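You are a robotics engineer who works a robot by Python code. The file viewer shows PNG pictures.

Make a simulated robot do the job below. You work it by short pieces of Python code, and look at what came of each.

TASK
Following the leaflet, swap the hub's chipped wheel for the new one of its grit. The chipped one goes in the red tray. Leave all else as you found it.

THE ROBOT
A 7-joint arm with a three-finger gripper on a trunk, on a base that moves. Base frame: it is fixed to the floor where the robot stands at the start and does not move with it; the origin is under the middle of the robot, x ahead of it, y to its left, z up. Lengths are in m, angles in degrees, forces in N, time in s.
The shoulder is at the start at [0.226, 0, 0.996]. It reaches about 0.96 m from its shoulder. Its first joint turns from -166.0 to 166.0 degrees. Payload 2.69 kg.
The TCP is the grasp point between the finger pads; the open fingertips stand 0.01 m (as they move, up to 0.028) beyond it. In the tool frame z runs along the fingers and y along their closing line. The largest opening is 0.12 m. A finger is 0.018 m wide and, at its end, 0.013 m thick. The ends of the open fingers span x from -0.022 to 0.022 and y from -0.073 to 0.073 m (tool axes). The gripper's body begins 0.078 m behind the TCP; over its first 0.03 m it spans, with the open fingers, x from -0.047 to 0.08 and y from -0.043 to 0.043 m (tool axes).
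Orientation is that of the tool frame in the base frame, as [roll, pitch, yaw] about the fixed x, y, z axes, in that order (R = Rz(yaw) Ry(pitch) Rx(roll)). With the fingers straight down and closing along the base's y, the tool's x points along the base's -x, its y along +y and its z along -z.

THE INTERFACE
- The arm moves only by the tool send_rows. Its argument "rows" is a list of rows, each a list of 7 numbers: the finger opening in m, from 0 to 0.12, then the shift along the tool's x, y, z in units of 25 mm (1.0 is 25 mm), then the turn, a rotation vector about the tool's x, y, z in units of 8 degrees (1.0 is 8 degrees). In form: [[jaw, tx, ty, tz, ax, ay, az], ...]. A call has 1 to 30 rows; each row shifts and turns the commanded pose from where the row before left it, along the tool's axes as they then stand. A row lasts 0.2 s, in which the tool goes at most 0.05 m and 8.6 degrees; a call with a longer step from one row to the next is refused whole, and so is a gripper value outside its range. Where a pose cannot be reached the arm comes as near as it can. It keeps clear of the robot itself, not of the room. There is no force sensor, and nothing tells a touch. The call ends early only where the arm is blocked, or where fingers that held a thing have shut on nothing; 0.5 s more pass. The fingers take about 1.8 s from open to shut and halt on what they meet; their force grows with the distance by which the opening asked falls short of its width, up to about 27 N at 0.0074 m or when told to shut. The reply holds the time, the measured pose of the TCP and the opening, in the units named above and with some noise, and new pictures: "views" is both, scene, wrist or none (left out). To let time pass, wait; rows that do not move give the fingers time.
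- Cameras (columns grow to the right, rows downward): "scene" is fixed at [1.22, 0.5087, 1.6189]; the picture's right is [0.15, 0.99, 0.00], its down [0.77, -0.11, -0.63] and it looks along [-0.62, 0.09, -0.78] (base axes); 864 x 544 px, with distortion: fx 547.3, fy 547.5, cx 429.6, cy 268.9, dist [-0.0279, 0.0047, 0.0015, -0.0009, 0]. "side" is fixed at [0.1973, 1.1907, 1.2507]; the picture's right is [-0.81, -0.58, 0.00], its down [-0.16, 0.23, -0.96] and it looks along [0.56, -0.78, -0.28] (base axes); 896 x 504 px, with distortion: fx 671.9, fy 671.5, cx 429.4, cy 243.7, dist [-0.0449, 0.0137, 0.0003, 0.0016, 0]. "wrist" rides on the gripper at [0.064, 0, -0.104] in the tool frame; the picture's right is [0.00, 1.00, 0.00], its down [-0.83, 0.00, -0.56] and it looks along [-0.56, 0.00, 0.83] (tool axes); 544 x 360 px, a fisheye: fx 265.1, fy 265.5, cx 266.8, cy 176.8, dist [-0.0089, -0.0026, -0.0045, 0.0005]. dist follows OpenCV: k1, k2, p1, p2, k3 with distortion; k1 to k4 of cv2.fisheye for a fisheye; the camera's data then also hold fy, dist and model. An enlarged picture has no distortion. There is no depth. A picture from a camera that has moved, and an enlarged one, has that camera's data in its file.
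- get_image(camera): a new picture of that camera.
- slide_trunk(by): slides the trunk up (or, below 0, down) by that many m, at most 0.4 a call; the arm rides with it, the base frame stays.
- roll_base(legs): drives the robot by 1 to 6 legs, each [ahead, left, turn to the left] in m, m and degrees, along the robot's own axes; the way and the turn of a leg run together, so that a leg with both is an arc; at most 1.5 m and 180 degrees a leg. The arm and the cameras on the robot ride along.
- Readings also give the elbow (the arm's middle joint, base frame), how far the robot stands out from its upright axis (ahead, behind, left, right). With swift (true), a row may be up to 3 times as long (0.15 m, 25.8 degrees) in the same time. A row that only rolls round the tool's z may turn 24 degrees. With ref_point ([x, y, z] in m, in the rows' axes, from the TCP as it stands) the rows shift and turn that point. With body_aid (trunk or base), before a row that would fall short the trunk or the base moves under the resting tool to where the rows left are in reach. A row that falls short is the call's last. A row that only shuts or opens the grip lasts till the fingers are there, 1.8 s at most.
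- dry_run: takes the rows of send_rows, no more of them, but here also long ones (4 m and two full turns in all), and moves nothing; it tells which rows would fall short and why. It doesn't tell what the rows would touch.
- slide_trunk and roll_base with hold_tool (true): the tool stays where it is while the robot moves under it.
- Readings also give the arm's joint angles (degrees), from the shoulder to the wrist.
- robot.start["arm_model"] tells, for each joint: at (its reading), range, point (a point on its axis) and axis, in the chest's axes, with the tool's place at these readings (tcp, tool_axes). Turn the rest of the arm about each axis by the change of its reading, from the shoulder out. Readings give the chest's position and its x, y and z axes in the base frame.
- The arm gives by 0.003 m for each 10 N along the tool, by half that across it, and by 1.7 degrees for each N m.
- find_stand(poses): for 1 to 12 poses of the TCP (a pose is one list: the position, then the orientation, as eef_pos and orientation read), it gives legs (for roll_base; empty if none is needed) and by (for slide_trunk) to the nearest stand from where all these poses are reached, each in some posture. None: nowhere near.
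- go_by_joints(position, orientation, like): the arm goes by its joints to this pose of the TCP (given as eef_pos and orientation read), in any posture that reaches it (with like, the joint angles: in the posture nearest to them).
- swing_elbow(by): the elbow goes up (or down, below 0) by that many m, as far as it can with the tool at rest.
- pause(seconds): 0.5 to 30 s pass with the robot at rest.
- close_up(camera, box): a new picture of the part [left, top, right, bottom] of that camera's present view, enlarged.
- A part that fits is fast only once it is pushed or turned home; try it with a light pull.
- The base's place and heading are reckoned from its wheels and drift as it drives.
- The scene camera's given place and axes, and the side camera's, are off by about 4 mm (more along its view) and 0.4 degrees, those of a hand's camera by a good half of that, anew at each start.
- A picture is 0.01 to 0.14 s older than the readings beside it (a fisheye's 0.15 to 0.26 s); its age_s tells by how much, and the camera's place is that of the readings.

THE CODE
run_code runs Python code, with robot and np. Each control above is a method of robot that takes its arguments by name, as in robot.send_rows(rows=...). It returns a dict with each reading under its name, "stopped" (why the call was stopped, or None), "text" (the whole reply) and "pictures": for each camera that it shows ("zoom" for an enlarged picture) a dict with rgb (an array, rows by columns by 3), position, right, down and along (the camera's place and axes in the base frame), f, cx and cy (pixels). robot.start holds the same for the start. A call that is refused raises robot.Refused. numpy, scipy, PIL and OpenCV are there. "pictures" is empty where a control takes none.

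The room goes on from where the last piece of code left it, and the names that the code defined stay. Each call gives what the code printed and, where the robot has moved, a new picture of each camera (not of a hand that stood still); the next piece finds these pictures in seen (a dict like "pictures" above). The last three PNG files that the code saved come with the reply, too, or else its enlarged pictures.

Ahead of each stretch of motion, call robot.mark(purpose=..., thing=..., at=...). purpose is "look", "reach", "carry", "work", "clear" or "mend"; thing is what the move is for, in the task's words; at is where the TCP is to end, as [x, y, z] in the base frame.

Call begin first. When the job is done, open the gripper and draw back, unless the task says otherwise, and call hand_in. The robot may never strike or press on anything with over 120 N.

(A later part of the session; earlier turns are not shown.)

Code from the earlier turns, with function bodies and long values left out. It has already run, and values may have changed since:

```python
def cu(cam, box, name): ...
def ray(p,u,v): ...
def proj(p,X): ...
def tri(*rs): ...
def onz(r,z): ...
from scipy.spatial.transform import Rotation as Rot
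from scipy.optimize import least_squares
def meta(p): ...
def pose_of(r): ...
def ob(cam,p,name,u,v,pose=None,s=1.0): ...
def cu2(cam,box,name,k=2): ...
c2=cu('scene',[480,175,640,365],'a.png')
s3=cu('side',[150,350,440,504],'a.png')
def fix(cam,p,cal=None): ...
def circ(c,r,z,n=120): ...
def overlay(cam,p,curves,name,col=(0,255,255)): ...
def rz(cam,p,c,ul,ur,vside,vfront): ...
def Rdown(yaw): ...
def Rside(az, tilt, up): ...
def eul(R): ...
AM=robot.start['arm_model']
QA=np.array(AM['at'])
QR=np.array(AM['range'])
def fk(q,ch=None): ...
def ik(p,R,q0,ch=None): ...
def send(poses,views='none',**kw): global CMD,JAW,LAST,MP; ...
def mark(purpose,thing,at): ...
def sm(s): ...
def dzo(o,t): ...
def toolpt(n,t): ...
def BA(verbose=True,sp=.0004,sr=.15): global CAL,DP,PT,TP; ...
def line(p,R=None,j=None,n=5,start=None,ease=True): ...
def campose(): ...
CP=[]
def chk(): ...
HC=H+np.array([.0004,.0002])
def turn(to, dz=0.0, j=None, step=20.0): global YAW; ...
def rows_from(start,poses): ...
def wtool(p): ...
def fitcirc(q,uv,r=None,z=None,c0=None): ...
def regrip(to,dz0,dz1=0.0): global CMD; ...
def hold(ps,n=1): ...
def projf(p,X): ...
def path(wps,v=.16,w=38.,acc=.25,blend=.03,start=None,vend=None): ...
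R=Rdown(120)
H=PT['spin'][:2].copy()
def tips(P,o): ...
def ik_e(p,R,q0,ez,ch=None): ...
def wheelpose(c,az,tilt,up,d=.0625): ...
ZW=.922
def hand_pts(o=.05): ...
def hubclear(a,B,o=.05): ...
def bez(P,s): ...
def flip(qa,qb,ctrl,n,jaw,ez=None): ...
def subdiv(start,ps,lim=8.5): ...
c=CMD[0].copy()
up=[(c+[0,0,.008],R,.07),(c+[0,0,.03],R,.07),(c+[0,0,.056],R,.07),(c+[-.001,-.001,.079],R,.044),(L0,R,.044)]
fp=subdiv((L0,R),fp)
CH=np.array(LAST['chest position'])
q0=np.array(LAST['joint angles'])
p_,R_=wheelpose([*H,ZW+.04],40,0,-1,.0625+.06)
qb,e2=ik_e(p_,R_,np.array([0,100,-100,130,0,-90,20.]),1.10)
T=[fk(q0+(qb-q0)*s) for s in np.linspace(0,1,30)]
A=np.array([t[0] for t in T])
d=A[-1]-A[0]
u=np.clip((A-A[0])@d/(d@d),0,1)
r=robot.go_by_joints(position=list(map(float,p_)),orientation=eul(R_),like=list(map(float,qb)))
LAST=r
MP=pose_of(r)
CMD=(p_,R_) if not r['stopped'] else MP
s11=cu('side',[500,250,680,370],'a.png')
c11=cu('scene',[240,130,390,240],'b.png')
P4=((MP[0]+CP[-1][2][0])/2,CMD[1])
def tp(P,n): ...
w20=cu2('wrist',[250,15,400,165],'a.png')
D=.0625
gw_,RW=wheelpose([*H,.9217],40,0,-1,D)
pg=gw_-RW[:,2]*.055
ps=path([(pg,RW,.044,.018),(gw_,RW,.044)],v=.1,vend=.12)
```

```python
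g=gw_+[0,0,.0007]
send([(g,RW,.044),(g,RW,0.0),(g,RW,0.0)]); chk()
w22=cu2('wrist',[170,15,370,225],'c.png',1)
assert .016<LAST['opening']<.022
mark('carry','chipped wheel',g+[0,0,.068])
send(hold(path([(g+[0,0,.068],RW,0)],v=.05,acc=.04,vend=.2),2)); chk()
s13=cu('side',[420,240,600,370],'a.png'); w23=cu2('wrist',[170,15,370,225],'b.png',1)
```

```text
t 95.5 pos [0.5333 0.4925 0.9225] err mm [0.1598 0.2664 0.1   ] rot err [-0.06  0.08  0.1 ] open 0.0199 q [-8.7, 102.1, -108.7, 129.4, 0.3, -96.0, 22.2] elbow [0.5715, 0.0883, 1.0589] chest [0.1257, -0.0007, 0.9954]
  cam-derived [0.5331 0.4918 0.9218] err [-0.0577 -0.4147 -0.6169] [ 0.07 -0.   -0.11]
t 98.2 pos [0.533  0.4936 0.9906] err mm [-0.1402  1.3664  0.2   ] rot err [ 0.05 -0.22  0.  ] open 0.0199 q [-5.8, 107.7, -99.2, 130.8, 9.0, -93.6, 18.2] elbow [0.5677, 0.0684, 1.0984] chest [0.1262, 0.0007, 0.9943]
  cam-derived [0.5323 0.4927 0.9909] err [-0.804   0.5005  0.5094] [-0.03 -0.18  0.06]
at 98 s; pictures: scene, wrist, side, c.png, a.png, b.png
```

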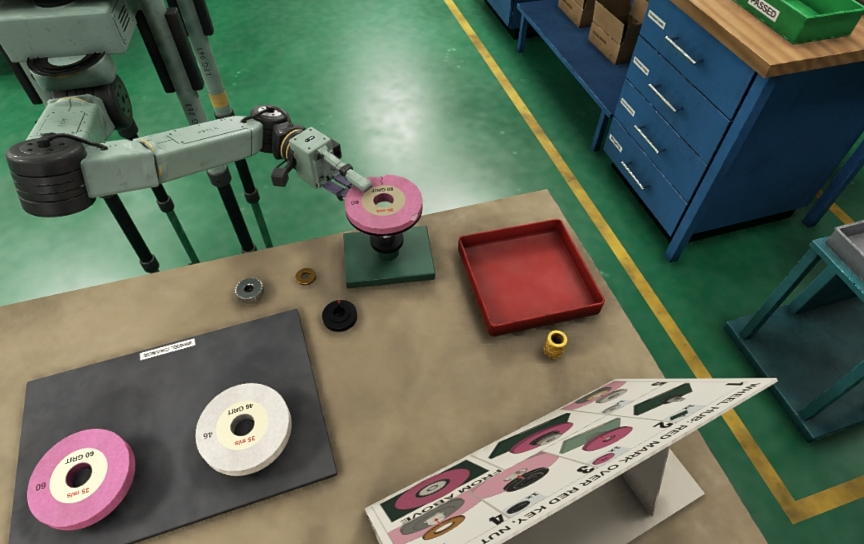

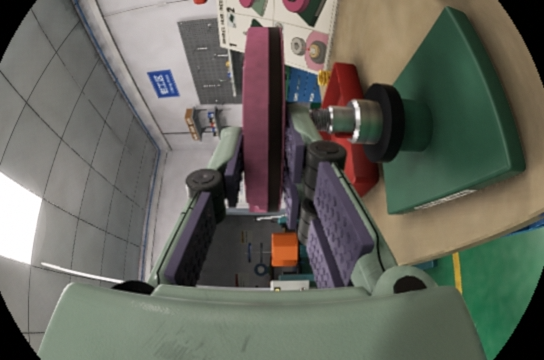

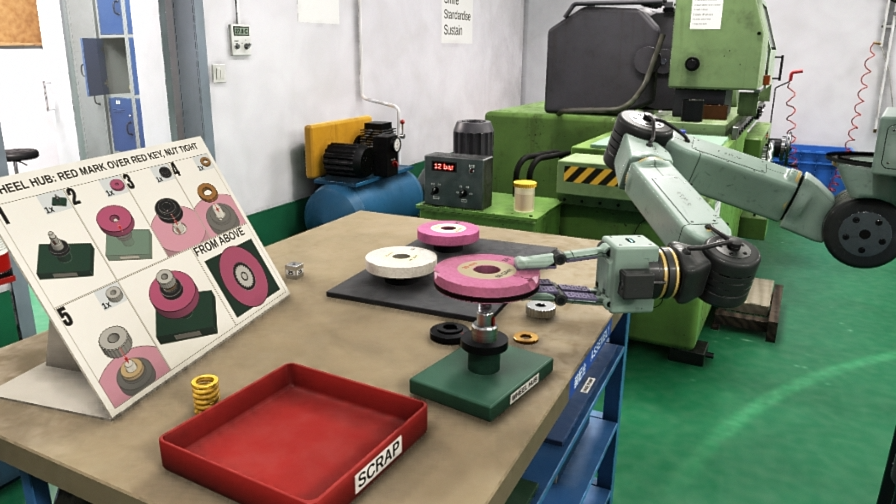

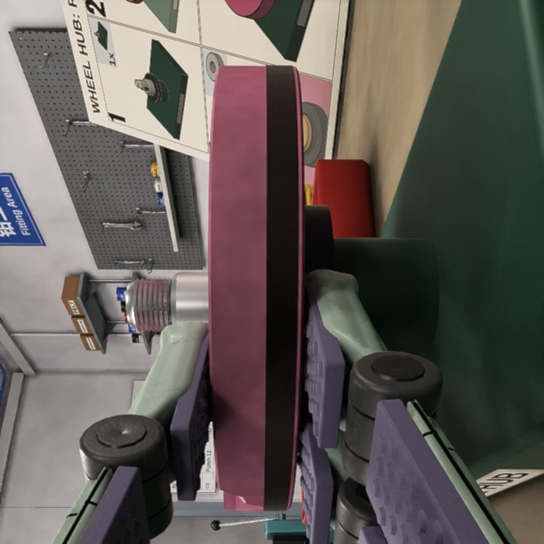

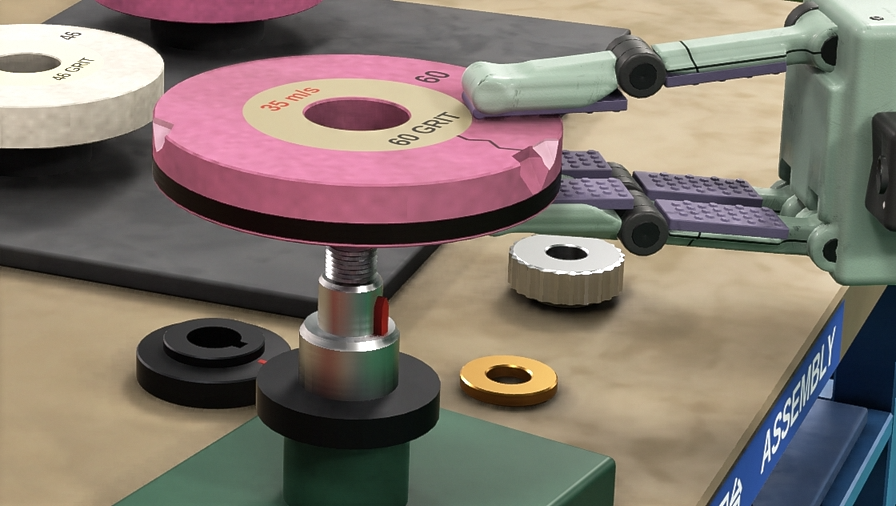

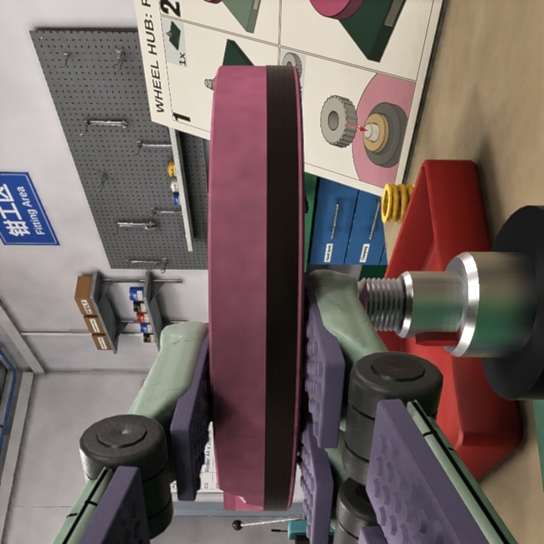

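```python
def jac(q):
    R_=np.eye(3);t=np.zeros(3);ax=[];pt=[]
    for i in range(7):
        a=np.array(AM['axis'][i]);a/=np.linalg.norm(a);p=np.array(AM['point'][i])
        pt.append(R_@p+t+CH);ax.append(R_@a)
        Ri=Rot.from_rotvec(a*np.radians(q[i]-QA[i])).as_matrix(); t=t+R_@(p-Ri@p);R_=R_@Ri
    e=R_@np.array(AM['tcp'])+t+CH
    return np.array([np.concatenate([np.cross(a,e-p),a]) for a,p in zip(ax,pt)]).T,e,R_@np.array(AM['tool_axes']).T,np.array(pt)
def sim(q,start,poses,k=0.0,sub=3):
    q=np.array(q,float); out=[]; p0,R0=start
    for p1,R1,_ in poses:
        rv=Rot.from_matrix(R0.T@R1).as_rotvec()
        for i in range(1,sub+1):
            p=p0+(p1-p0)*i/sub; S=R0@Rot.from_rotvec(rv*i/sub).as_matrix()
            for it in range(2):
                J,e,B,pt=jac(q); err=np.concatenate([p-e,Rot.from_matrix(S@B.T).as_rotvec()])
                Ji=J.T@np.linalg.inv(J@J.T+1e-6*np.eye(6))
                q=q+np.degrees(Ji@err)+(np.eye(7)-Ji@J)@(QR.mean(1)-q)*k/sub/2
        out.append(np.concatenate([q,pt[3],pt[5]])); p0,R0=p1,R1
    return np.array(out)
for k in (0,.002,.01):
    o=sim([-11.5,102.0,-89.7,62.1,-79.4,95.9,-45.7],(c,R),up+fp[:20],k); print(k,o[[17,19,20,21,22],:10].round(2))
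    print(sim([-29.1,117.2,-101.4,52.1,-61.8,97.8,160.6],(np.array([*HC,.9854]),Rdown(-80)),[(np.array([*HC,.9854]),Rdown(y),0) for y in np.linspace(-60,248,17)],k)[-1,:7].round(1),'true [-28.8, 107.6, -81.3, 52.1, -81.2, 107.1, -164.6]')
    print(sim([-8.7,102.1,-108.7,129.4,0.3,-96.0,22.2],(g,RW),[(g+[0,0,z],RW,0) for z in np.linspace(0,.068,12)],k)[-1,:7].round(1),'true',LAST['joint angles'])
```

```text
0 [[  23.38   81.3   -68.84  114.26  -83.6    38.23    9.59    0.57   -0.11
     0.95]
 [  25.37   77.8   -72.45  121.35  -98.71   28.82   33.87    0.56   -0.12
     0.93]
 [  24.9    73.01  -72.43  124.69 -110.78   28.96   48.26    0.56   -0.12
     0.9 ]
 [  23.27   65.83  -71.01  127.86 -121.79   32.54   59.61    0.55   -0.1
     0.86]
 [  21.09   58.45  -69.44  130.81 -131.06   36.98   68.45    0.53   -0.08
     0.82]]
[ -29.1  107.6  -81.6   51.7  -81.   107.2 -164.5] true [-28.8, 107.6, -81.3, 52.1, -81.2, 107.1, -164.6]
[ -5.7 107.3 -99.1 130.8   8.9 -93.8  18. ] true [-5.8, 107.7, -99.2, 130.8, 9.0, -93.6, 18.2]
0.002 [[  23.37   81.29  -68.84  114.26  -83.61   38.25    9.6     0.57   -0.11
     0.95]
 [  25.35   77.75  -72.42  121.35  -98.73   28.87   33.86    0.56   -0.12
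     0.93]
 [  24.86   72.91  -72.37  124.69 -110.77   29.06   48.19    0.56   -0.12
     0.9 ]
 [  23.21   65.68  -70.9   127.86 -121.73   32.68   59.45    0.55   -0.1
     0.86]
 [  21.     58.24  -69.29  130.81 -130.97   37.14   68.21    0.53   -0.08
     0.82]]
[ -29.1  107.5  -81.5   51.7  -81.   107.3 -164.5] true [-28.8, 107.6, -81.3, 52.1, -81.2, 107.1, -164.6]
[ -5.5 106.  -98.4 130.8   8.2 -94.   16.7] true [-5.8, 107.7, -99.2, 130.8, 9.0, -93.6, 18.2]
0.01 [[  23.36   81.26  -68.81  114.26  -83.63   38.28    9.6     0.57   -0.11
     0.95]
 [  25.3    77.59  -72.32  121.35  -98.77   29.03   33.81    0.56   -0.12
     0.93]
 [  24.74   72.55  -72.14  124.69 -110.73   29.41   47.91    0.56   -0.11
     0.9 ]
 [  22.99   65.11  -70.52  127.86 -121.54   33.2    58.87    0.54   -0.1
     0.85]
 [  20.64   57.44  -68.7   130.81 -130.63   37.79   67.29    0.53   -0.08
     0.81]]
[ -29.2  107.4  -81.4   51.7  -81.2  107.4 -164.5] true [-28.8, 107.6, -81.3, 52.1, -81.2, 107.1, -164.6]
[ -4.8 100.7 -95.8 130.8   5.4 -94.6  11.4] true [-5.8, 107.7, -99.2, 130.8, 9.0, -93.6, 18.2]
at 98 s; pictures: none, as the robot has not moved
```

```python
q=fix('scene',c2);qs=fix('side',s3)
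TCs=np.array([tri(ray(q,*a),ray(qs,*b))[0] for a,b in [((147,178),(852,174)),((430,128),(500,486)),((557,362),(34,289)),((238,431),(440,54))]]); print(TCs)
TC=TCs.mean(0)[:2]; dg=TCs[2]-TCs[0]; AZT=np.degrees(np.arctan2(dg[1],dg[0])); print(TC,AZT)
for cq,uv,k in [(qs,(441,121),3),(q,(418,160),1)]:
    xy=TCs[k,:2]+(TC-TCs[k,:2])*.002/.135; print('floor',tri(ray(cq,*uv),(np.array([*xy,0]),np.array([0,0,1.]))))
def report(ps,start=None,q=None,every=3):
    o=sim(LAST['joint angles'] if q is None else q,start or CMD,ps)
    print('rows',len(ps),'min elbow z',o[:,9].min().round(3),'min wrist z',o[:,12].min().round(3),'min|q6|',np.abs(o[:,5]).min().round(0),'limit margin',np.minimum(o[:,:7]-QR[:,0],QR[:,1]-o[:,:7]).min(0).round(0),'end q',o[-1,:7].round(0),'elbow',o[-1,7:10].round(3))
    return o
ZF=.854
U=np.array([np.cos(np.radians(AZT)),np.sin(np.radians(AZT)),0])
def traypt(u,z): return np.array([*TC,0])+U*u+[0,0,z]
RT=Rside(AZT,24,-1); F=traypt(.090,ZF)
pt=F-RT[:,2]*.125-RT[:,1]*.01; print(pt)
ps1=path([(pt+[-.012,-.012,.075],Rside(AZT,16,-1),0,.05),(pt,RT,0)],v=.14,acc=.15,vend=.08)
o=report(ps1); print('hub clear',min(hubclear(p,B,.02) for p,B,_ in ps1))
def from_tip(T,al,o):
    R_=Rside(AZT,al,-1); return T-R_[:,2]*(TP['zt']+dzo(o,TP))-R_[:,1]*o/2,R_,o
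ps2=path([from_tip(traypt(-.017,ZF+.0135),42,.05)+(.006,),from_tip(traypt(-.046,ZF+.0135),42,.05)],v=.04,w=20,start=(pt,RT))
o=report(ps2,(pt,RT),o[-1,:7]); print('hub clear',min(hubclear(p,B,.05) for p,B,_ in ps2))
PK=PT['pink'].copy()
for azn in (0,10,20):
    pn,RN=wheelpose([*PK[:2],.90],azn,7,-1,D+.05)
    st=ps2[-1][:2]
    ps3=path([(st[0]+[0,0,.14],Rside(AZT,30,-1),.05,.06),([.68,.4,1.04],Rside(30,15,-1),.05,.15),(pn+[-.01,0,.07],RN,.05,.05),(pn,RN,.05)],start=st,v=.2)
    o3=report(ps3,st,o[-1,:7])
    ps4=path([(pn+RN[:,2]*.05+[0,0,.09],RN,0),(g+[0,0,.075],RW,0),(g,RW,0)],start=(pn,RN))
    o4=report(ps4,(pn,RN),o3[-1,:7])
```

```text
[[0.575  0.6645 0.8867]
 [0.5567 0.8545 0.8851]
 [0.7469 0.8723 0.8851]
 [0.7659 0.6806 0.8843]]
[0.6611 0.768 ] 50.41157485445567
floor (array([0.7645, 0.6821, 0.8561]), [np.float64(0.00033030256679895937), np.float64(0.000330302566799027)])
floor (array([0.558 , 0.8527, 0.8558]), [np.float64(0.0005948686410722498), np.float64(0.0005948686410720397)])
[0.6483 0.7525 0.914 ]
rows 19 min elbow z 1.043 min wrist z 0.991 min|q6| 46.0 limit margin [130.  16.  45.  17. 123.  22. 154.] end q [ -34.   99. -102.   62.   41.  -46.  -15.] elbow [0.504 0.227 1.043]
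hub clear 0.0
rows 9 min elbow z 1.046 min wrist z 1.017 min|q6| 46.0 limit margin [123.  23.  45.  43.  95.  60. 127.] end q [-36. 101. -98.  57.  67. -55. -37.] elbow [0.495 0.234 1.058]
hub clear 0.031118428215542858
rows 26 min elbow z 1.06 min wrist z 0.942 min|q6| 55.0 limit margin [117.   6.  39.  14.  97.  35. 135.] end q [  45.  106. -108.  129.    5.  -80.   23.] elbow [ 0.497 -0.221  1.087]
rows 25 min elbow z 1.074 min wrist z 0.922 min|q6| 71.0 limit margin [118.  11.  37.  10. 147.  19. 147.] end q [ -10.  105. -110.  130.    2.  -96.   25.] elbow [0.567 0.092 1.074]
rows 27 min elbow z 1.051 min wrist z 0.942 min|q6| 55.0 limit margin [106.   6.  43.  12.  97.  44. 135.] end q [  56.  100. -104.  131.   -2.  -62.   16.] elbow [ 0.451 -0.278  1.051]
rows 25 min elbow z 1.052 min wrist z 0.922 min|q6| 56.0 limit margin [108.  15.  39.   8. 153.  19. 151.] end q [  -8.  101. -108.  130.   -1.  -96.   21.] elbow [0.573 0.085 1.052]
rows 27 min elbow z 1.006 min wrist z 0.942 min|q6| 42.0 limit margin [ 97.   6.  47.  12.  97.  44. 135.] end q [  66.   93. -100.  128.   -5.  -42.    7.] elbow [ 0.404 -0.315  1.006]
rows 26 min elbow z 1.011 min wrist z 0.922 min|q6| 39.0 limit margin [ 98.  20.  41.   7. 155.  19. 156.] end q [  -7.   97. -106.  130.   -3.  -96.   16.] elbow [0.578 0.078 1.027]
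at 98 s; pictures: none, as the robot has not moved
```

```python
def boxpts(x,y,z,d=.008):
    g_=[np.linspace(a,b,max(2,int((b-a)/d)+1)) for a,b in (x,y,z)]
    return np.stack(np.meshgrid(*g_),-1).reshape(-1,3)
def hand_pts(o=.05,wheel=False):
    zt=TP['zt']+dzo(o,TP)
    P=[boxpts((-.022,.022),(o/2,o/2+.013),(zt-.047,zt)),boxpts((-.009,.009),(-o/2-.013,-o/2),(zt-.047,zt)),
       boxpts((-.023,.023),(o/2+.005,o/2+.021),(zt-.056,zt-.046)),boxpts((-.01,.01),(-o/2-.021,-o/2-.005),(zt-.056,zt-.046)),
       boxpts((-.027,.027),(-.043,.043),(-.135,-.08)),boxpts((-.047,.085),(-.018,.018),(-.135,-.083)),boxpts((-.04,.04),(-.04,.04),(-.2,-.135),.015),boxpts((-.05,.05),(-.05,.05),(-.28,-.2),.02)]
    if wheel:
        t=np.linspace(0,2*np.pi,48)
        P+=[np.stack([r_*np.cos(t),np.full(48,y),D+r_*np.sin(t)],1) for y in (-.01,.01) for r_ in (.0625,.05,.04,.03,.017)]
    return np.concatenate(P)
def spclear(a,B,o,wheel=False):
    X=a+hand_pts(o,wheel)@B.T; r=np.linalg.norm(X[:,:2]-H,axis=1)
    return min(np.hypot(np.maximum(r-rr,0),np.maximum(X[:,2]-zz,0)).min() for rr,zz in [(.01,.961),(.015,.932),(.029,.912)])
ta=np.radians(AZT-45); TM=np.array([[np.cos(ta),np.sin(ta)],[-np.sin(ta),np.cos(ta)]])
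def trayclear(a,B,o,wheel=False):
    X=a+hand_pts(o,wheel)@B.T; L=np.abs((X[:,:2]-TC)@TM.T).max(1)
    return np.hypot(np.maximum(np.abs(L-.098)-.003,0),np.maximum(X[:,2]-.886,0)).min(), X[:,2].min()
ZF=.855; F=traypt(.088,ZF); pt=F-RT[:,2]*.125-RT[:,1]*.01
ps1=path([([.585,.63,1.005],Rside(46,12,-1),0,.08),(pt+[-.006,-.008,.06],RT,0,.04),(pt,RT,0)],v=.14,acc=.15,vend=.08)
o=report(ps1); print('spindle',min(spclear(p,B,.02,True) for p,B,_ in ps1),'tray',np.min([trayclear(p,B,.02,True) for p,B,_ in ps1],0))
print(robot.dry_run(rows=rows_from(CMD,ps1))['text'])
ps2=path([from_tip(traypt(-.019,ZF+.013),42,.05)+(.006,),from_tip(traypt(-.047,ZF+.013),42,.05)],v=.04,w=20,start=(pt,RT))
print([np.round(trayclear(p,B,.05),3).tolist() for p,B,_ in [(pt,RT,0)]+ps2])
```

```text
rows 19 min elbow z 1.039 min wrist z 0.992 min|q6| 46.0 limit margin [131.  16.  46.  17. 120.  22. 154.] end q [ -33.   98. -101.   63.   40.  -46.  -16.] elbow [0.506 0.225 1.039]
spindle 0.008214594439447713 tray [0.0075 0.855 ]
every row is in reach
[[0.022, 0.869], [0.025, 0.868], [0.028, 0.865], [0.028, 0.863], [0.027, 0.86], [0.025, 0.859], [0.021, 0.858], [0.016, 0.858], [0.01, 0.858], [0.007, 0.858]]
at 98 s; pictures: scene, wrist, side
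```

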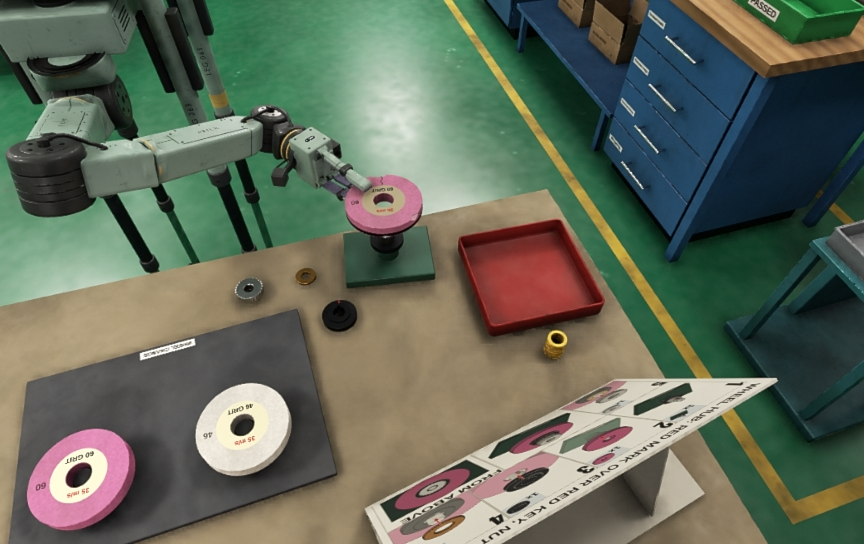

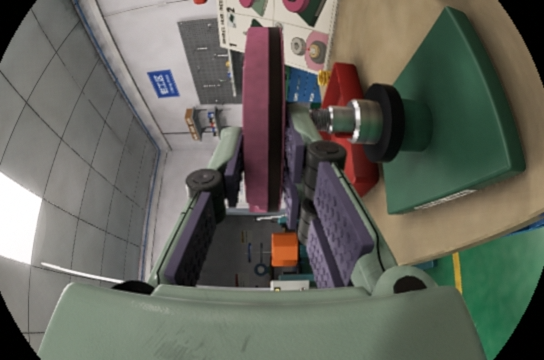

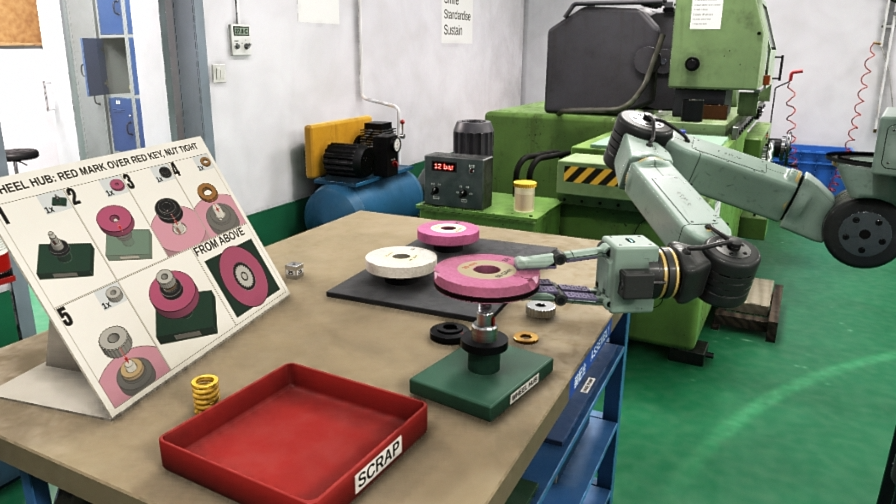

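```python
ps1=path([([.538,.525,1.015],Rside(41,3,-1),0,.03),([.585,.64,1.01],Rside(46,13,-1),0,.06),(pt+[-.008,-.010,.06],RT,0,.04),(pt,RT,0)],v=.14,acc=.15,vend=.08)
o=report(ps1); sc_=min(spclear(p,B,.02,True) for p,B,_ in ps1); print('spindle',sc_,'tray',np.min([trayclear(p,B,.02,True) for p,B,_ in ps1],0))
assert sc_>.014
mark('carry','chipped wheel',pt)
send(hold(ps1,1)); chk()
s14=cu('side',[150,290,470,504],'a.png'); c14=cu('scene',[430,190,630,350],'b.png')
```

```text
rows 19 min elbow z 1.037 min wrist z 0.993 min|q6| 47.0 limit margin [131.  15.  47.  17. 120.  22. 154.] end q [ -33.   98. -100.   63.   40.  -47.  -16.] elbow [0.507 0.224 1.037]
spindle 0.021638950008008452 tray [0.0075 0.855 ]
t 103.1 pos [0.6477 0.751  0.9144] err mm [ 0.7161  0.0859 -0.5775] rot err [-0.08  0.06 -0.01] open 0.0199 q [-32.9, 97.5, -99.7, 63.3, 39.4, -46.9, -16.4] elbow [0.5063, 0.2226, 1.038] chest [0.126, 0.0004, 0.9964]
  cam-derived [0.6472 0.7508 0.9154] err [ 0.1857 -0.1191  0.4528] [ 0.06  0.03 -0.05]
at 103 s; pictures: scene, wrist, side, a.png, b.png
```

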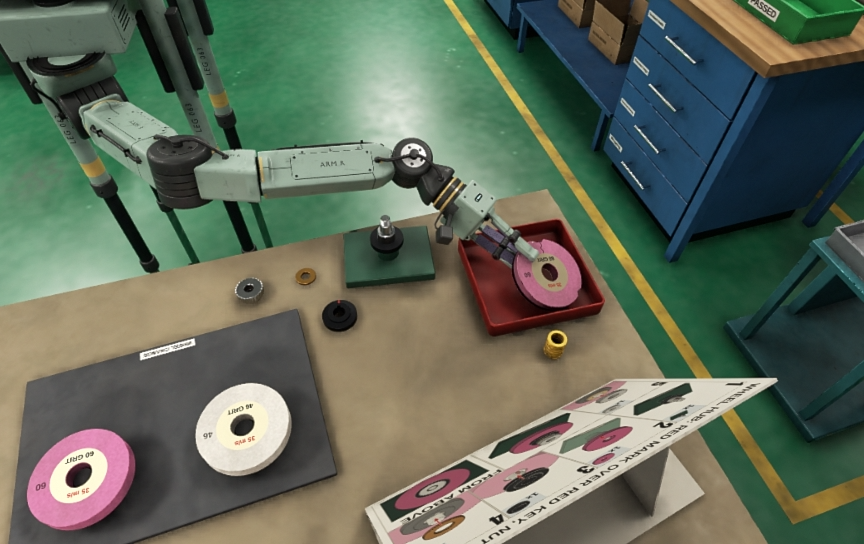

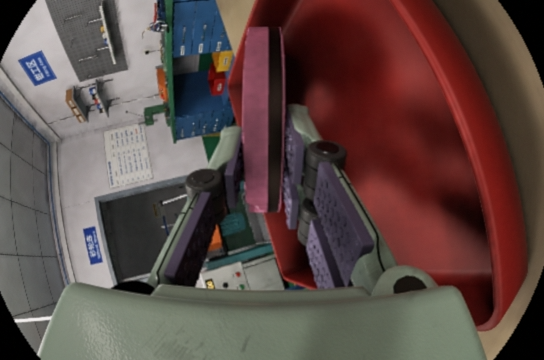

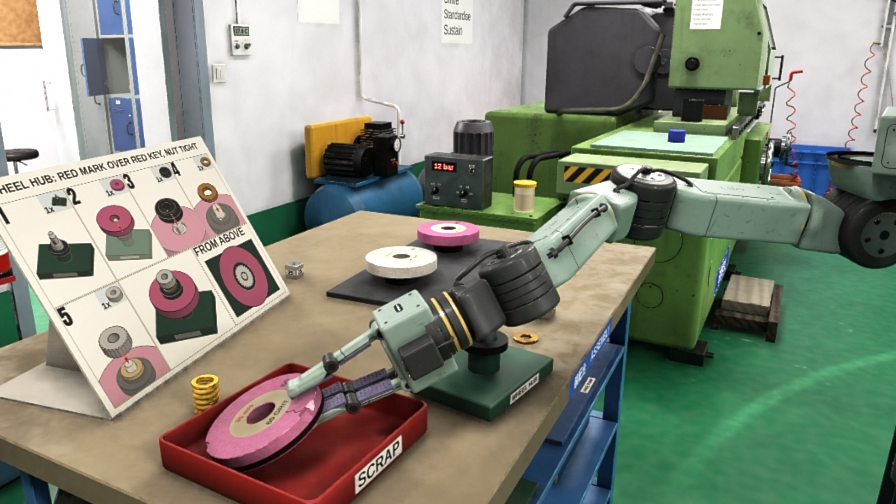

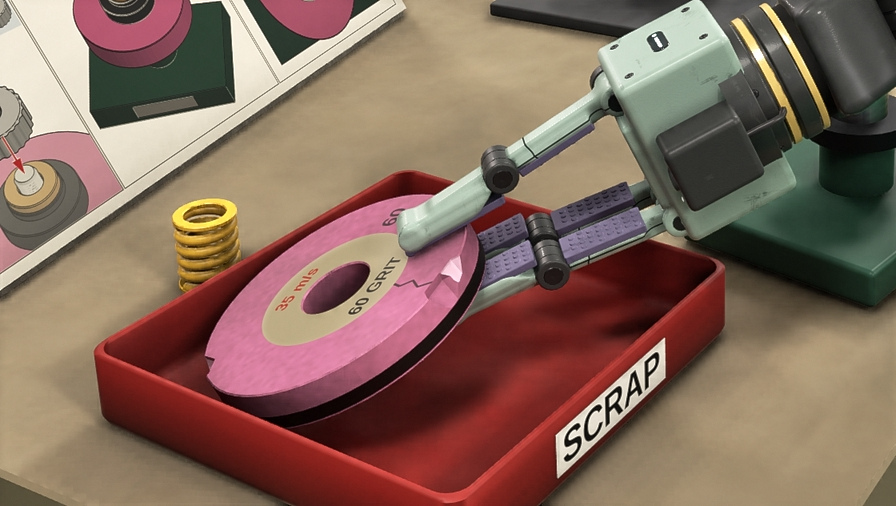

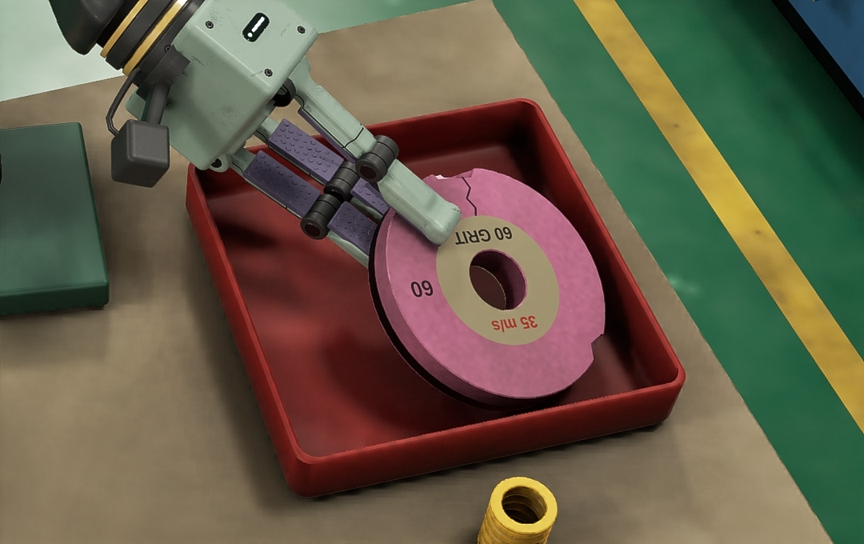

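```python
mark('clear','chipped wheel',ps2[-1][0])
ps=[(pt,RT,.034)]+ps2
report(ps)
send(hold(ps,1)); chk()
s15=cu('side',[150,290,470,504],'a.png'); c15=cu('scene',[430,190,630,350],'b.png')
```

```text
rows 10 min elbow z 1.036 min wrist z 1.011 min|q6| 47.0 limit margin [123.  24.  47.  44.  97.  58. 127.] end q [-35. 100. -95.  57.  65. -57. -37.] elbow [0.497 0.234 1.051]
t 106.5 pos [0.6306 0.7278 0.9054] err mm [ 1.4188 -1.5856  1.0025] rot err [ 0.14  0.01 -0.01] open 0.0508 q [-35.0, 100.1, -96.4, 57.6, 65.4, -56.2, -36.9] elbow [0.4949, 0.232, 1.0535] chest [0.1264, 0.0003, 0.9959]
  cam-derived [0.6306 0.729  0.9045] err [ 1.4656 -0.374   0.1069] [ 0.23 -0.15 -0.01]
at 107 s; pictures: scene, wrist, side, a.png, b.png
```

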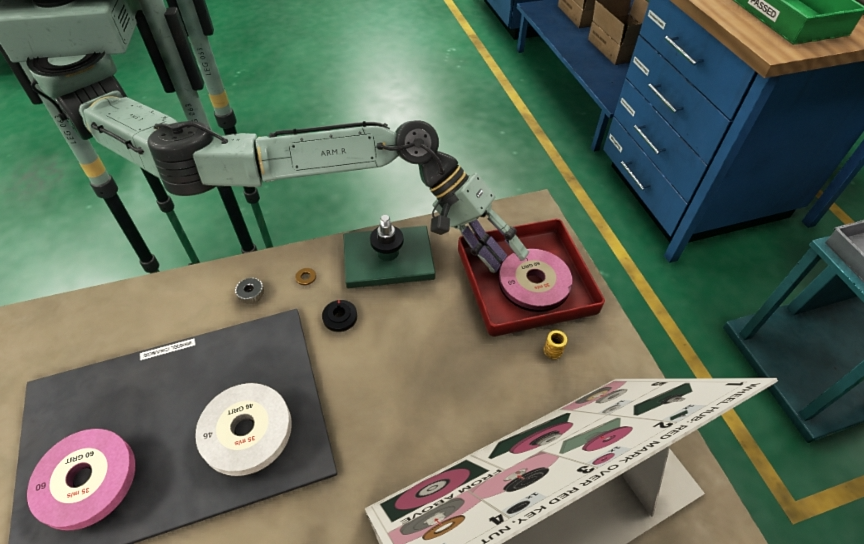

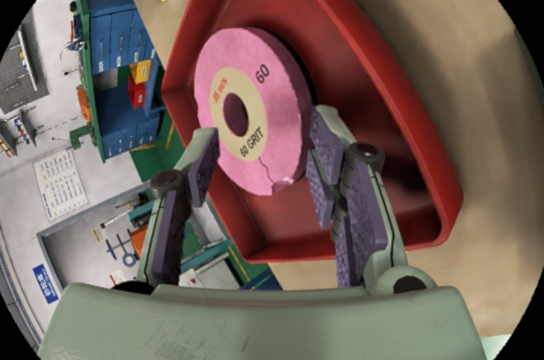

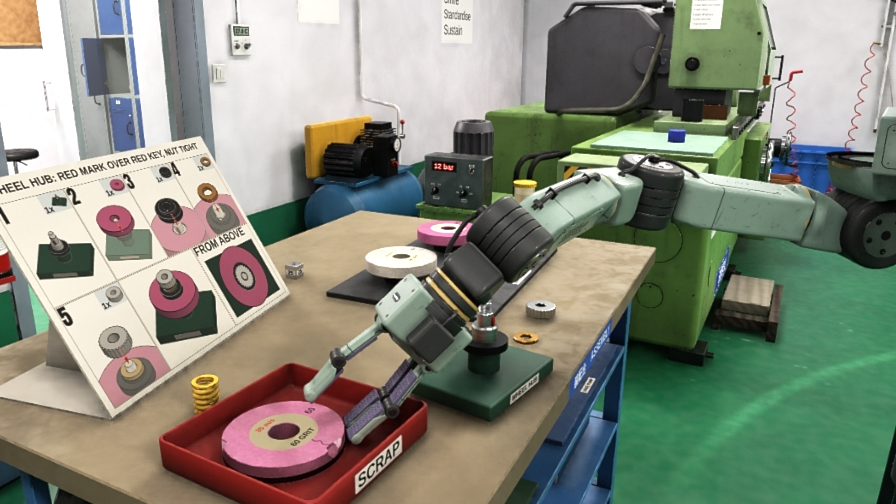

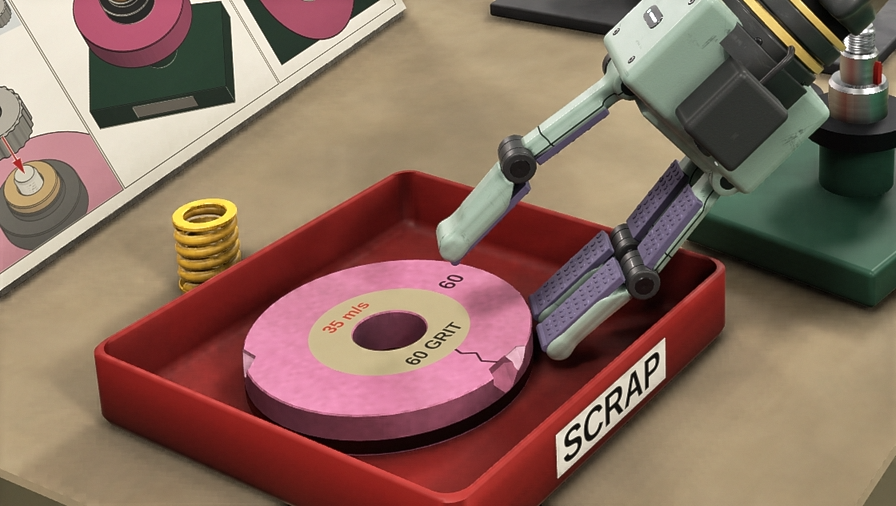

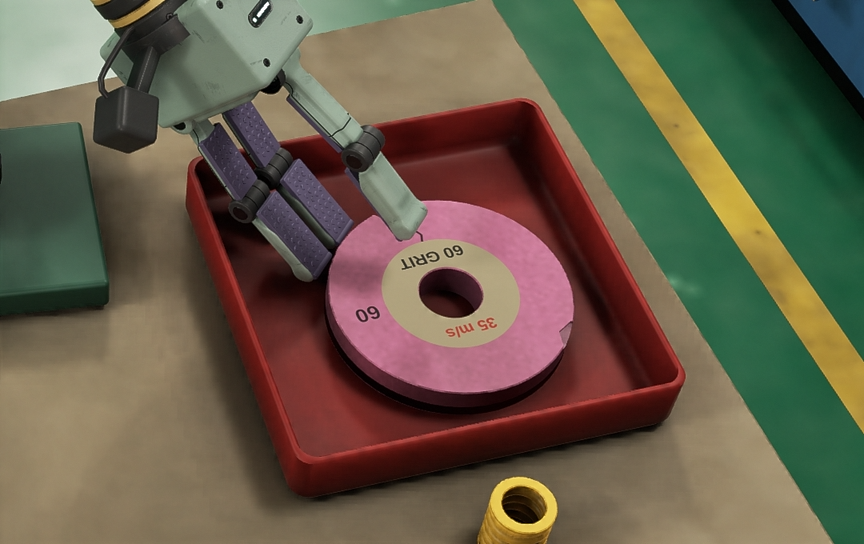

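```python
print('old wheel',tri(ray(fix('side',s15),389.5,331),ray(fix('scene',c15),450.5,292)))
PK=PT['pink'].copy(); AZN=5; TN=9; ON=.056
UN=np.array([np.cos(np.radians(AZN)),np.sin(np.radians(AZN)),0]); RN=Rside(AZN,TN,-1)
Tn=np.array([*PK[:2],.876])-UN*.0365
gn=Tn-RN[:,2]*(TP['zt']+dzo(ON,TP))-RN[:,1]*ON/2
pn=gn-UN*.045+[0,0,.005]; print(gn,pn)
st=CMD
ps3=path([(st[0]-U*.02+[0,0,.06],Rside(AZT,40,-1),ON,.03),([.61,.66,1.03],Rside(45,28,-1),ON,.06),([.70,.36,1.04],Rside(22,15,-1),ON,.15),(pn+[-.008,0,.06],RN,ON,.06),(pn,RN,ON)],v=.2,vend=.12)
o3=report(ps3); print('spindle',min(spclear(p,B,ON) for p,B,_ in ps3),'tray',np.min([trayclear(p,B,ON) for p,B,_ in ps3],0))
def whclear(a,B,o,c,wheel=False):
    X=a+hand_pts(o,wheel)@B.T; r=np.linalg.norm(X[:,:2]-c[:2],axis=1); return np.hypot(np.maximum(r-.0625,0),np.maximum(X[:,2]-c[2],0)).min()
print('white',min(whclear(p,B,ON,PT['white']) for p,B,_ in ps3),'pink',min(whclear(p,B,ON,PK) for p,B,_ in ps3))
print(robot.dry_run(rows=rows_from(CMD,ps3[:30]))['text'])
```

```text
old wheel (array([0.6714, 0.7795, 0.8744]), [np.float64(5.408194844126048e-06), np.float64(5.408194844396604e-06)])
[0.8676 0.0952 0.9077] [0.8228 0.0913 0.9127]
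rows 27 min elbow z 1.057 min wrist z 0.95 min|q6| 57.0 limit margin [113.   6.  42.  14.  98.  38. 135.] end q [  50.  104. -105.  129.    4.  -69.   18.] elbow [ 0.477 -0.249  1.074]
spindle 0.03745863208273886 tray [0.0079 0.8619]
white 0.0864356300793635 pink 0.019118686585854847
every row is in reach
at 107 s; pictures: scene, wrist, side
```

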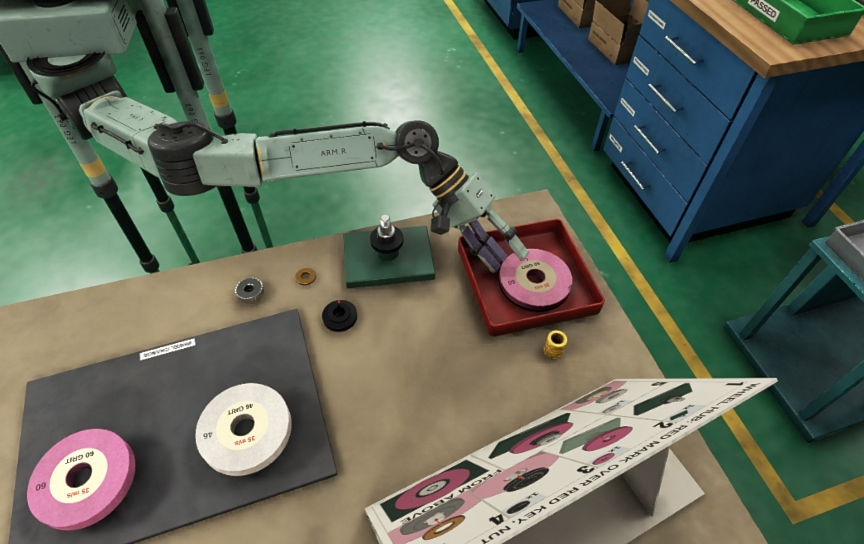

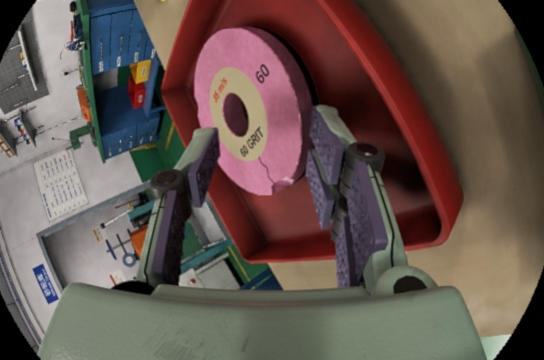

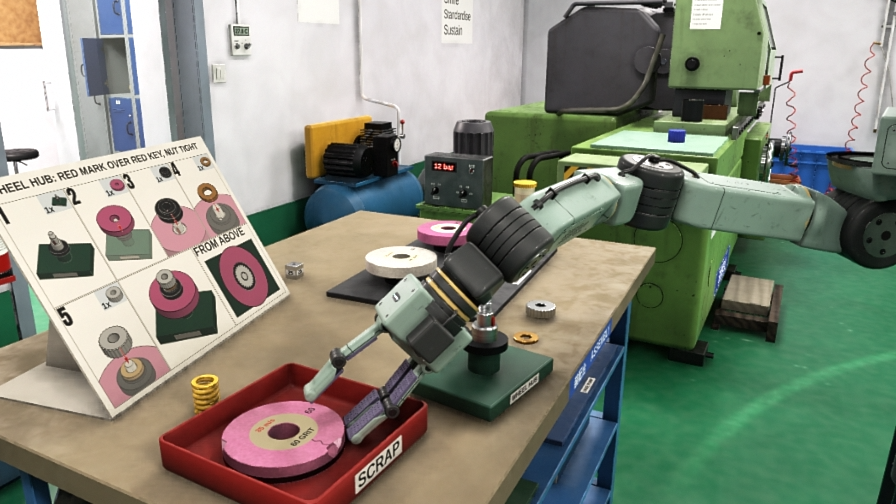

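```python
mark('reach','new 60 grit wheel',gn)
send(hold(ps3,3)); chk()
P5=((MP[0]+CP[-1][2][0])/2,CMD[1])
s16=cu('side',[400,195,560,285],'a.png'); c16=cu('scene',[0,330,200,540],'b.png'); w24=cu2('wrist',[230,25,400,205],'c.png')
overlay('wrist',w24,[circ(PK,.0625,PK[2]),circ(PK,.0625,PK[2]-.02),circ(PK,.03,.860,60)],'c.png')
```

```text
t 112.6 pos [0.8246 0.0921 0.913 ] err mm [1.8445 0.7803 0.2767] rot err [0.09 0.11 0.  ] open 0.0563 q [53.0, 91.0, -97.8, 128.6, 3.2, -70.0, 4.0] elbow [0.4717, -0.2686, 0.9946] chest [0.127, -0.0001, 0.9931]
  cam-derived [0.8236 0.0911 0.9126] err [ 0.8032 -0.1797 -0.0777] [ 0.1   0.07 -0.07]
at 113 s; pictures: scene, wrist, side, a.png, b.png, c.png
```

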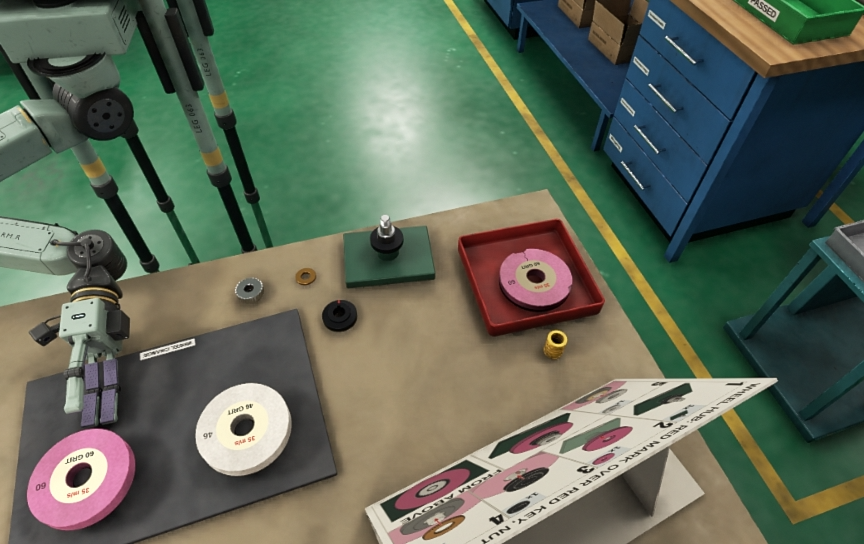

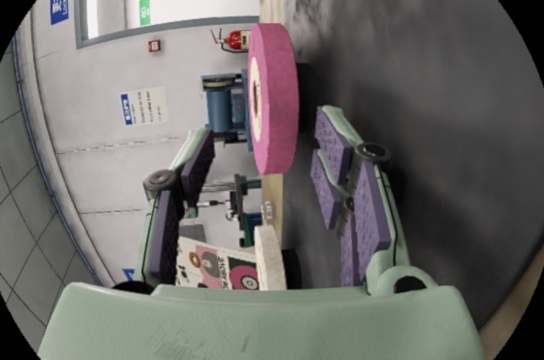

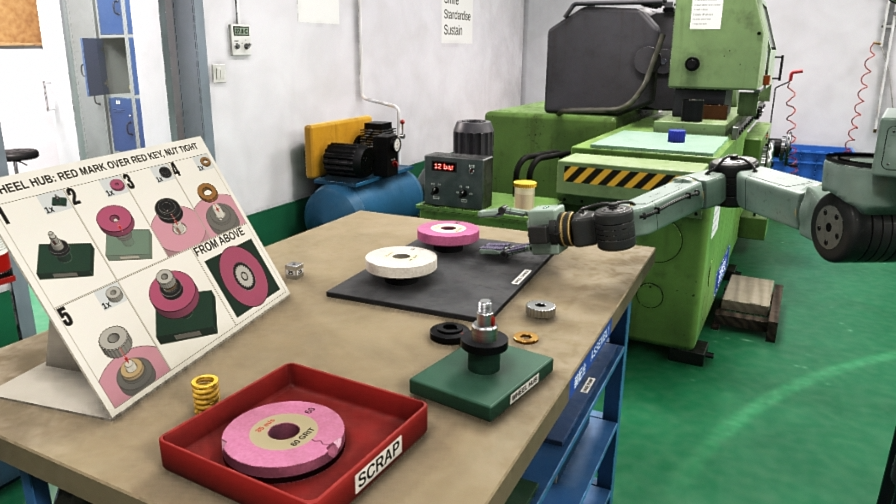

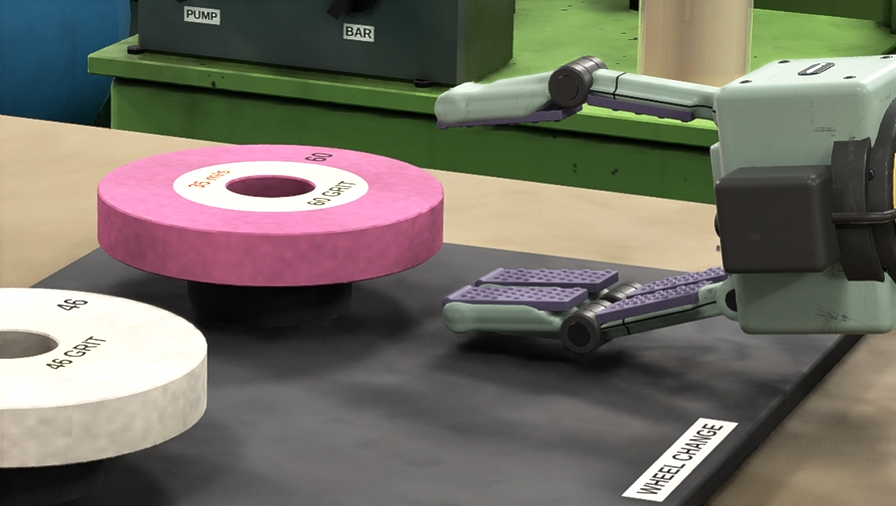

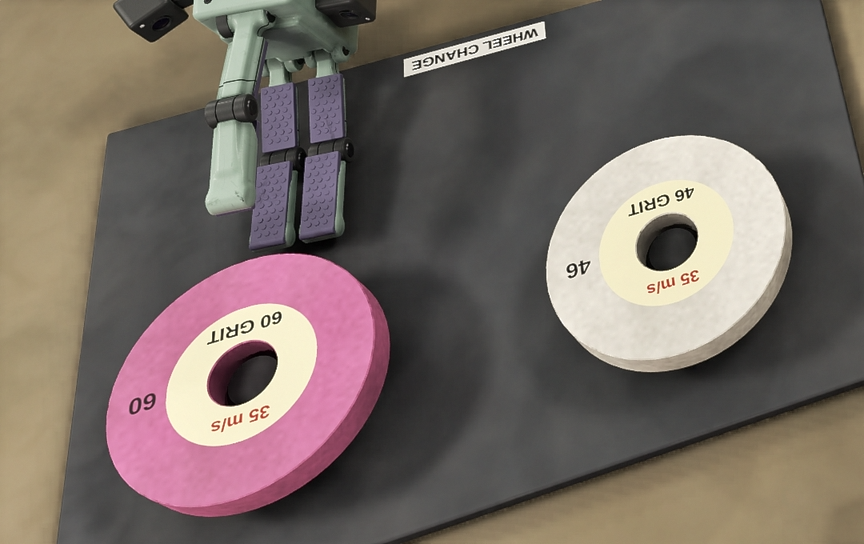

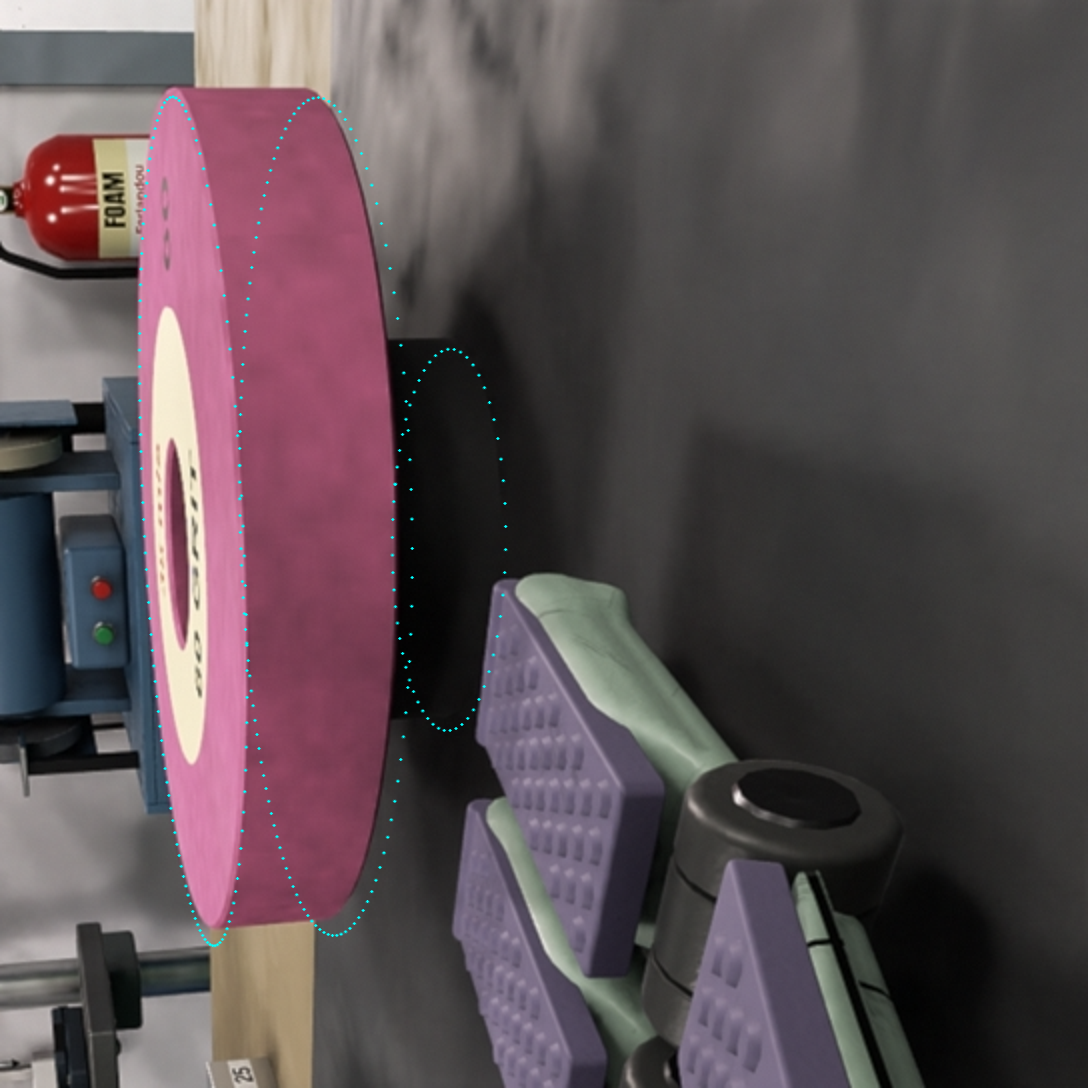

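```python
for cam,p,lst in [('side',s16,[('h:0:-1@.0563',(566,88)),('h:-.013:-1@.0563',(578.5,335))]),('scene',c16,[('pad:.013:1:t@.0563',(248,246)),('pad:-.013:-1:t@.0563',(334,234))])]:
    for n,uv in lst: print(cam,n,np.array(uv)-proj(fix(cam,p),tp(P5,n))[0], 'px/mm',p['f']/np.linalg.norm(tp(P5,n)-p['position'])/1000)
def fitwheel(q,uv,c0,axes,r=.0625):
    t=np.linspace(0,2*np.pi,4000)
    def f(c):
        P=proj(q,c+r*(np.cos(t)[:,None]*axes[0]+np.sin(t)[:,None]*axes[1])); m=P.mean(0); out=[]
        for a in np.array(uv,float):
            i=np.argmin(np.linalg.norm(P-a,axis=1)); d=P[(i+1)%3999]-P[i-1]; n=np.array([d[1],-d[0]])/np.linalg.norm(d); out.append((a-P[i])@n)
        return np.array(out)
    s=least_squares(f,c0,x_scale=1e-3,diff_step=1e-5); return s.x,s.fun.round(1)
cW,res=fitwheel(fix('wrist',w24),[(174,87),(213,929),(246,640),(138,330)],PK,(np.array([1,0,0]),np.array([0,1,0])))
print(cW,res,PK, 'rel. to camera-derived TCP',cW-CP[-1][2][0],'planned',PK-pn)
```

```text
side h:0:-1@.0563 [-0.905  2.395] px/mm 2.9302008727602886
side h:-.013:-1@.0563 [0.5722 5.5461] px/mm 2.9199587610431696
scene pad:.013:1:t@.0563 [ 4.2366 -3.9858] px/mm 1.4873052783783427
scene pad:-.013:-1:t@.0563 [4.6506 1.6703] px/mm 1.5166848204086756
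[0.9283 0.0995 0.9031] [ 0.1  0.1 -0.8 -1.3] [0.9252 0.1003 0.9035] rel. to camera-derived TCP [ 0.1048  0.0083 -0.0095] planned [ 0.1024  0.009  -0.0092]
at 113 s; pictures: none, as the robot has not moved
```

```python
gn2=gn+[.0012,-.001,.0003]
mark('reach','new 60 grit wheel',gn2)
ps=path([(gn2-UN*.028,RN,ON,.008),(gn2,RN,ON)],v=.06,acc=.15,vend=.1)
report(ps)
send(hold(ps,3)); chk()
s17=cu('side',[400,195,540,275],'a.png'); w25=cu2('wrist',[200,25,400,225],'c.png'); c17=cu('scene',[10,390,160,540],'b.png')
```

```text
rows 7 min elbow z 0.992 min wrist z 0.945 min|q6| 65.0 limit margin [111.  33.  49.  19. 161.  45. 168.] end q [ 50.  90. -98. 120.   3. -65.   4.] elbow [ 0.486 -0.251  0.992]
t 114.7 pos [0.8682 0.095  0.9081] err mm [-0.5842  0.7583  0.0767] rot err [0.09 0.11 0.  ] open 0.0563 q [49.6, 90.6, -98.1, 120.2, 3.2, -65.0, 3.9] elbow [0.4876, -0.2537, 0.9923] chest [0.1267, 0.0004, 0.9942]
  cam-derived [0.8676 0.0938 0.9062] err [-1.1726 -0.4371 -1.8692] [ 0.2   0.14 -0.05]
at 115 s; pictures: scene, wrist, side, a.png, c.png, b.png
```

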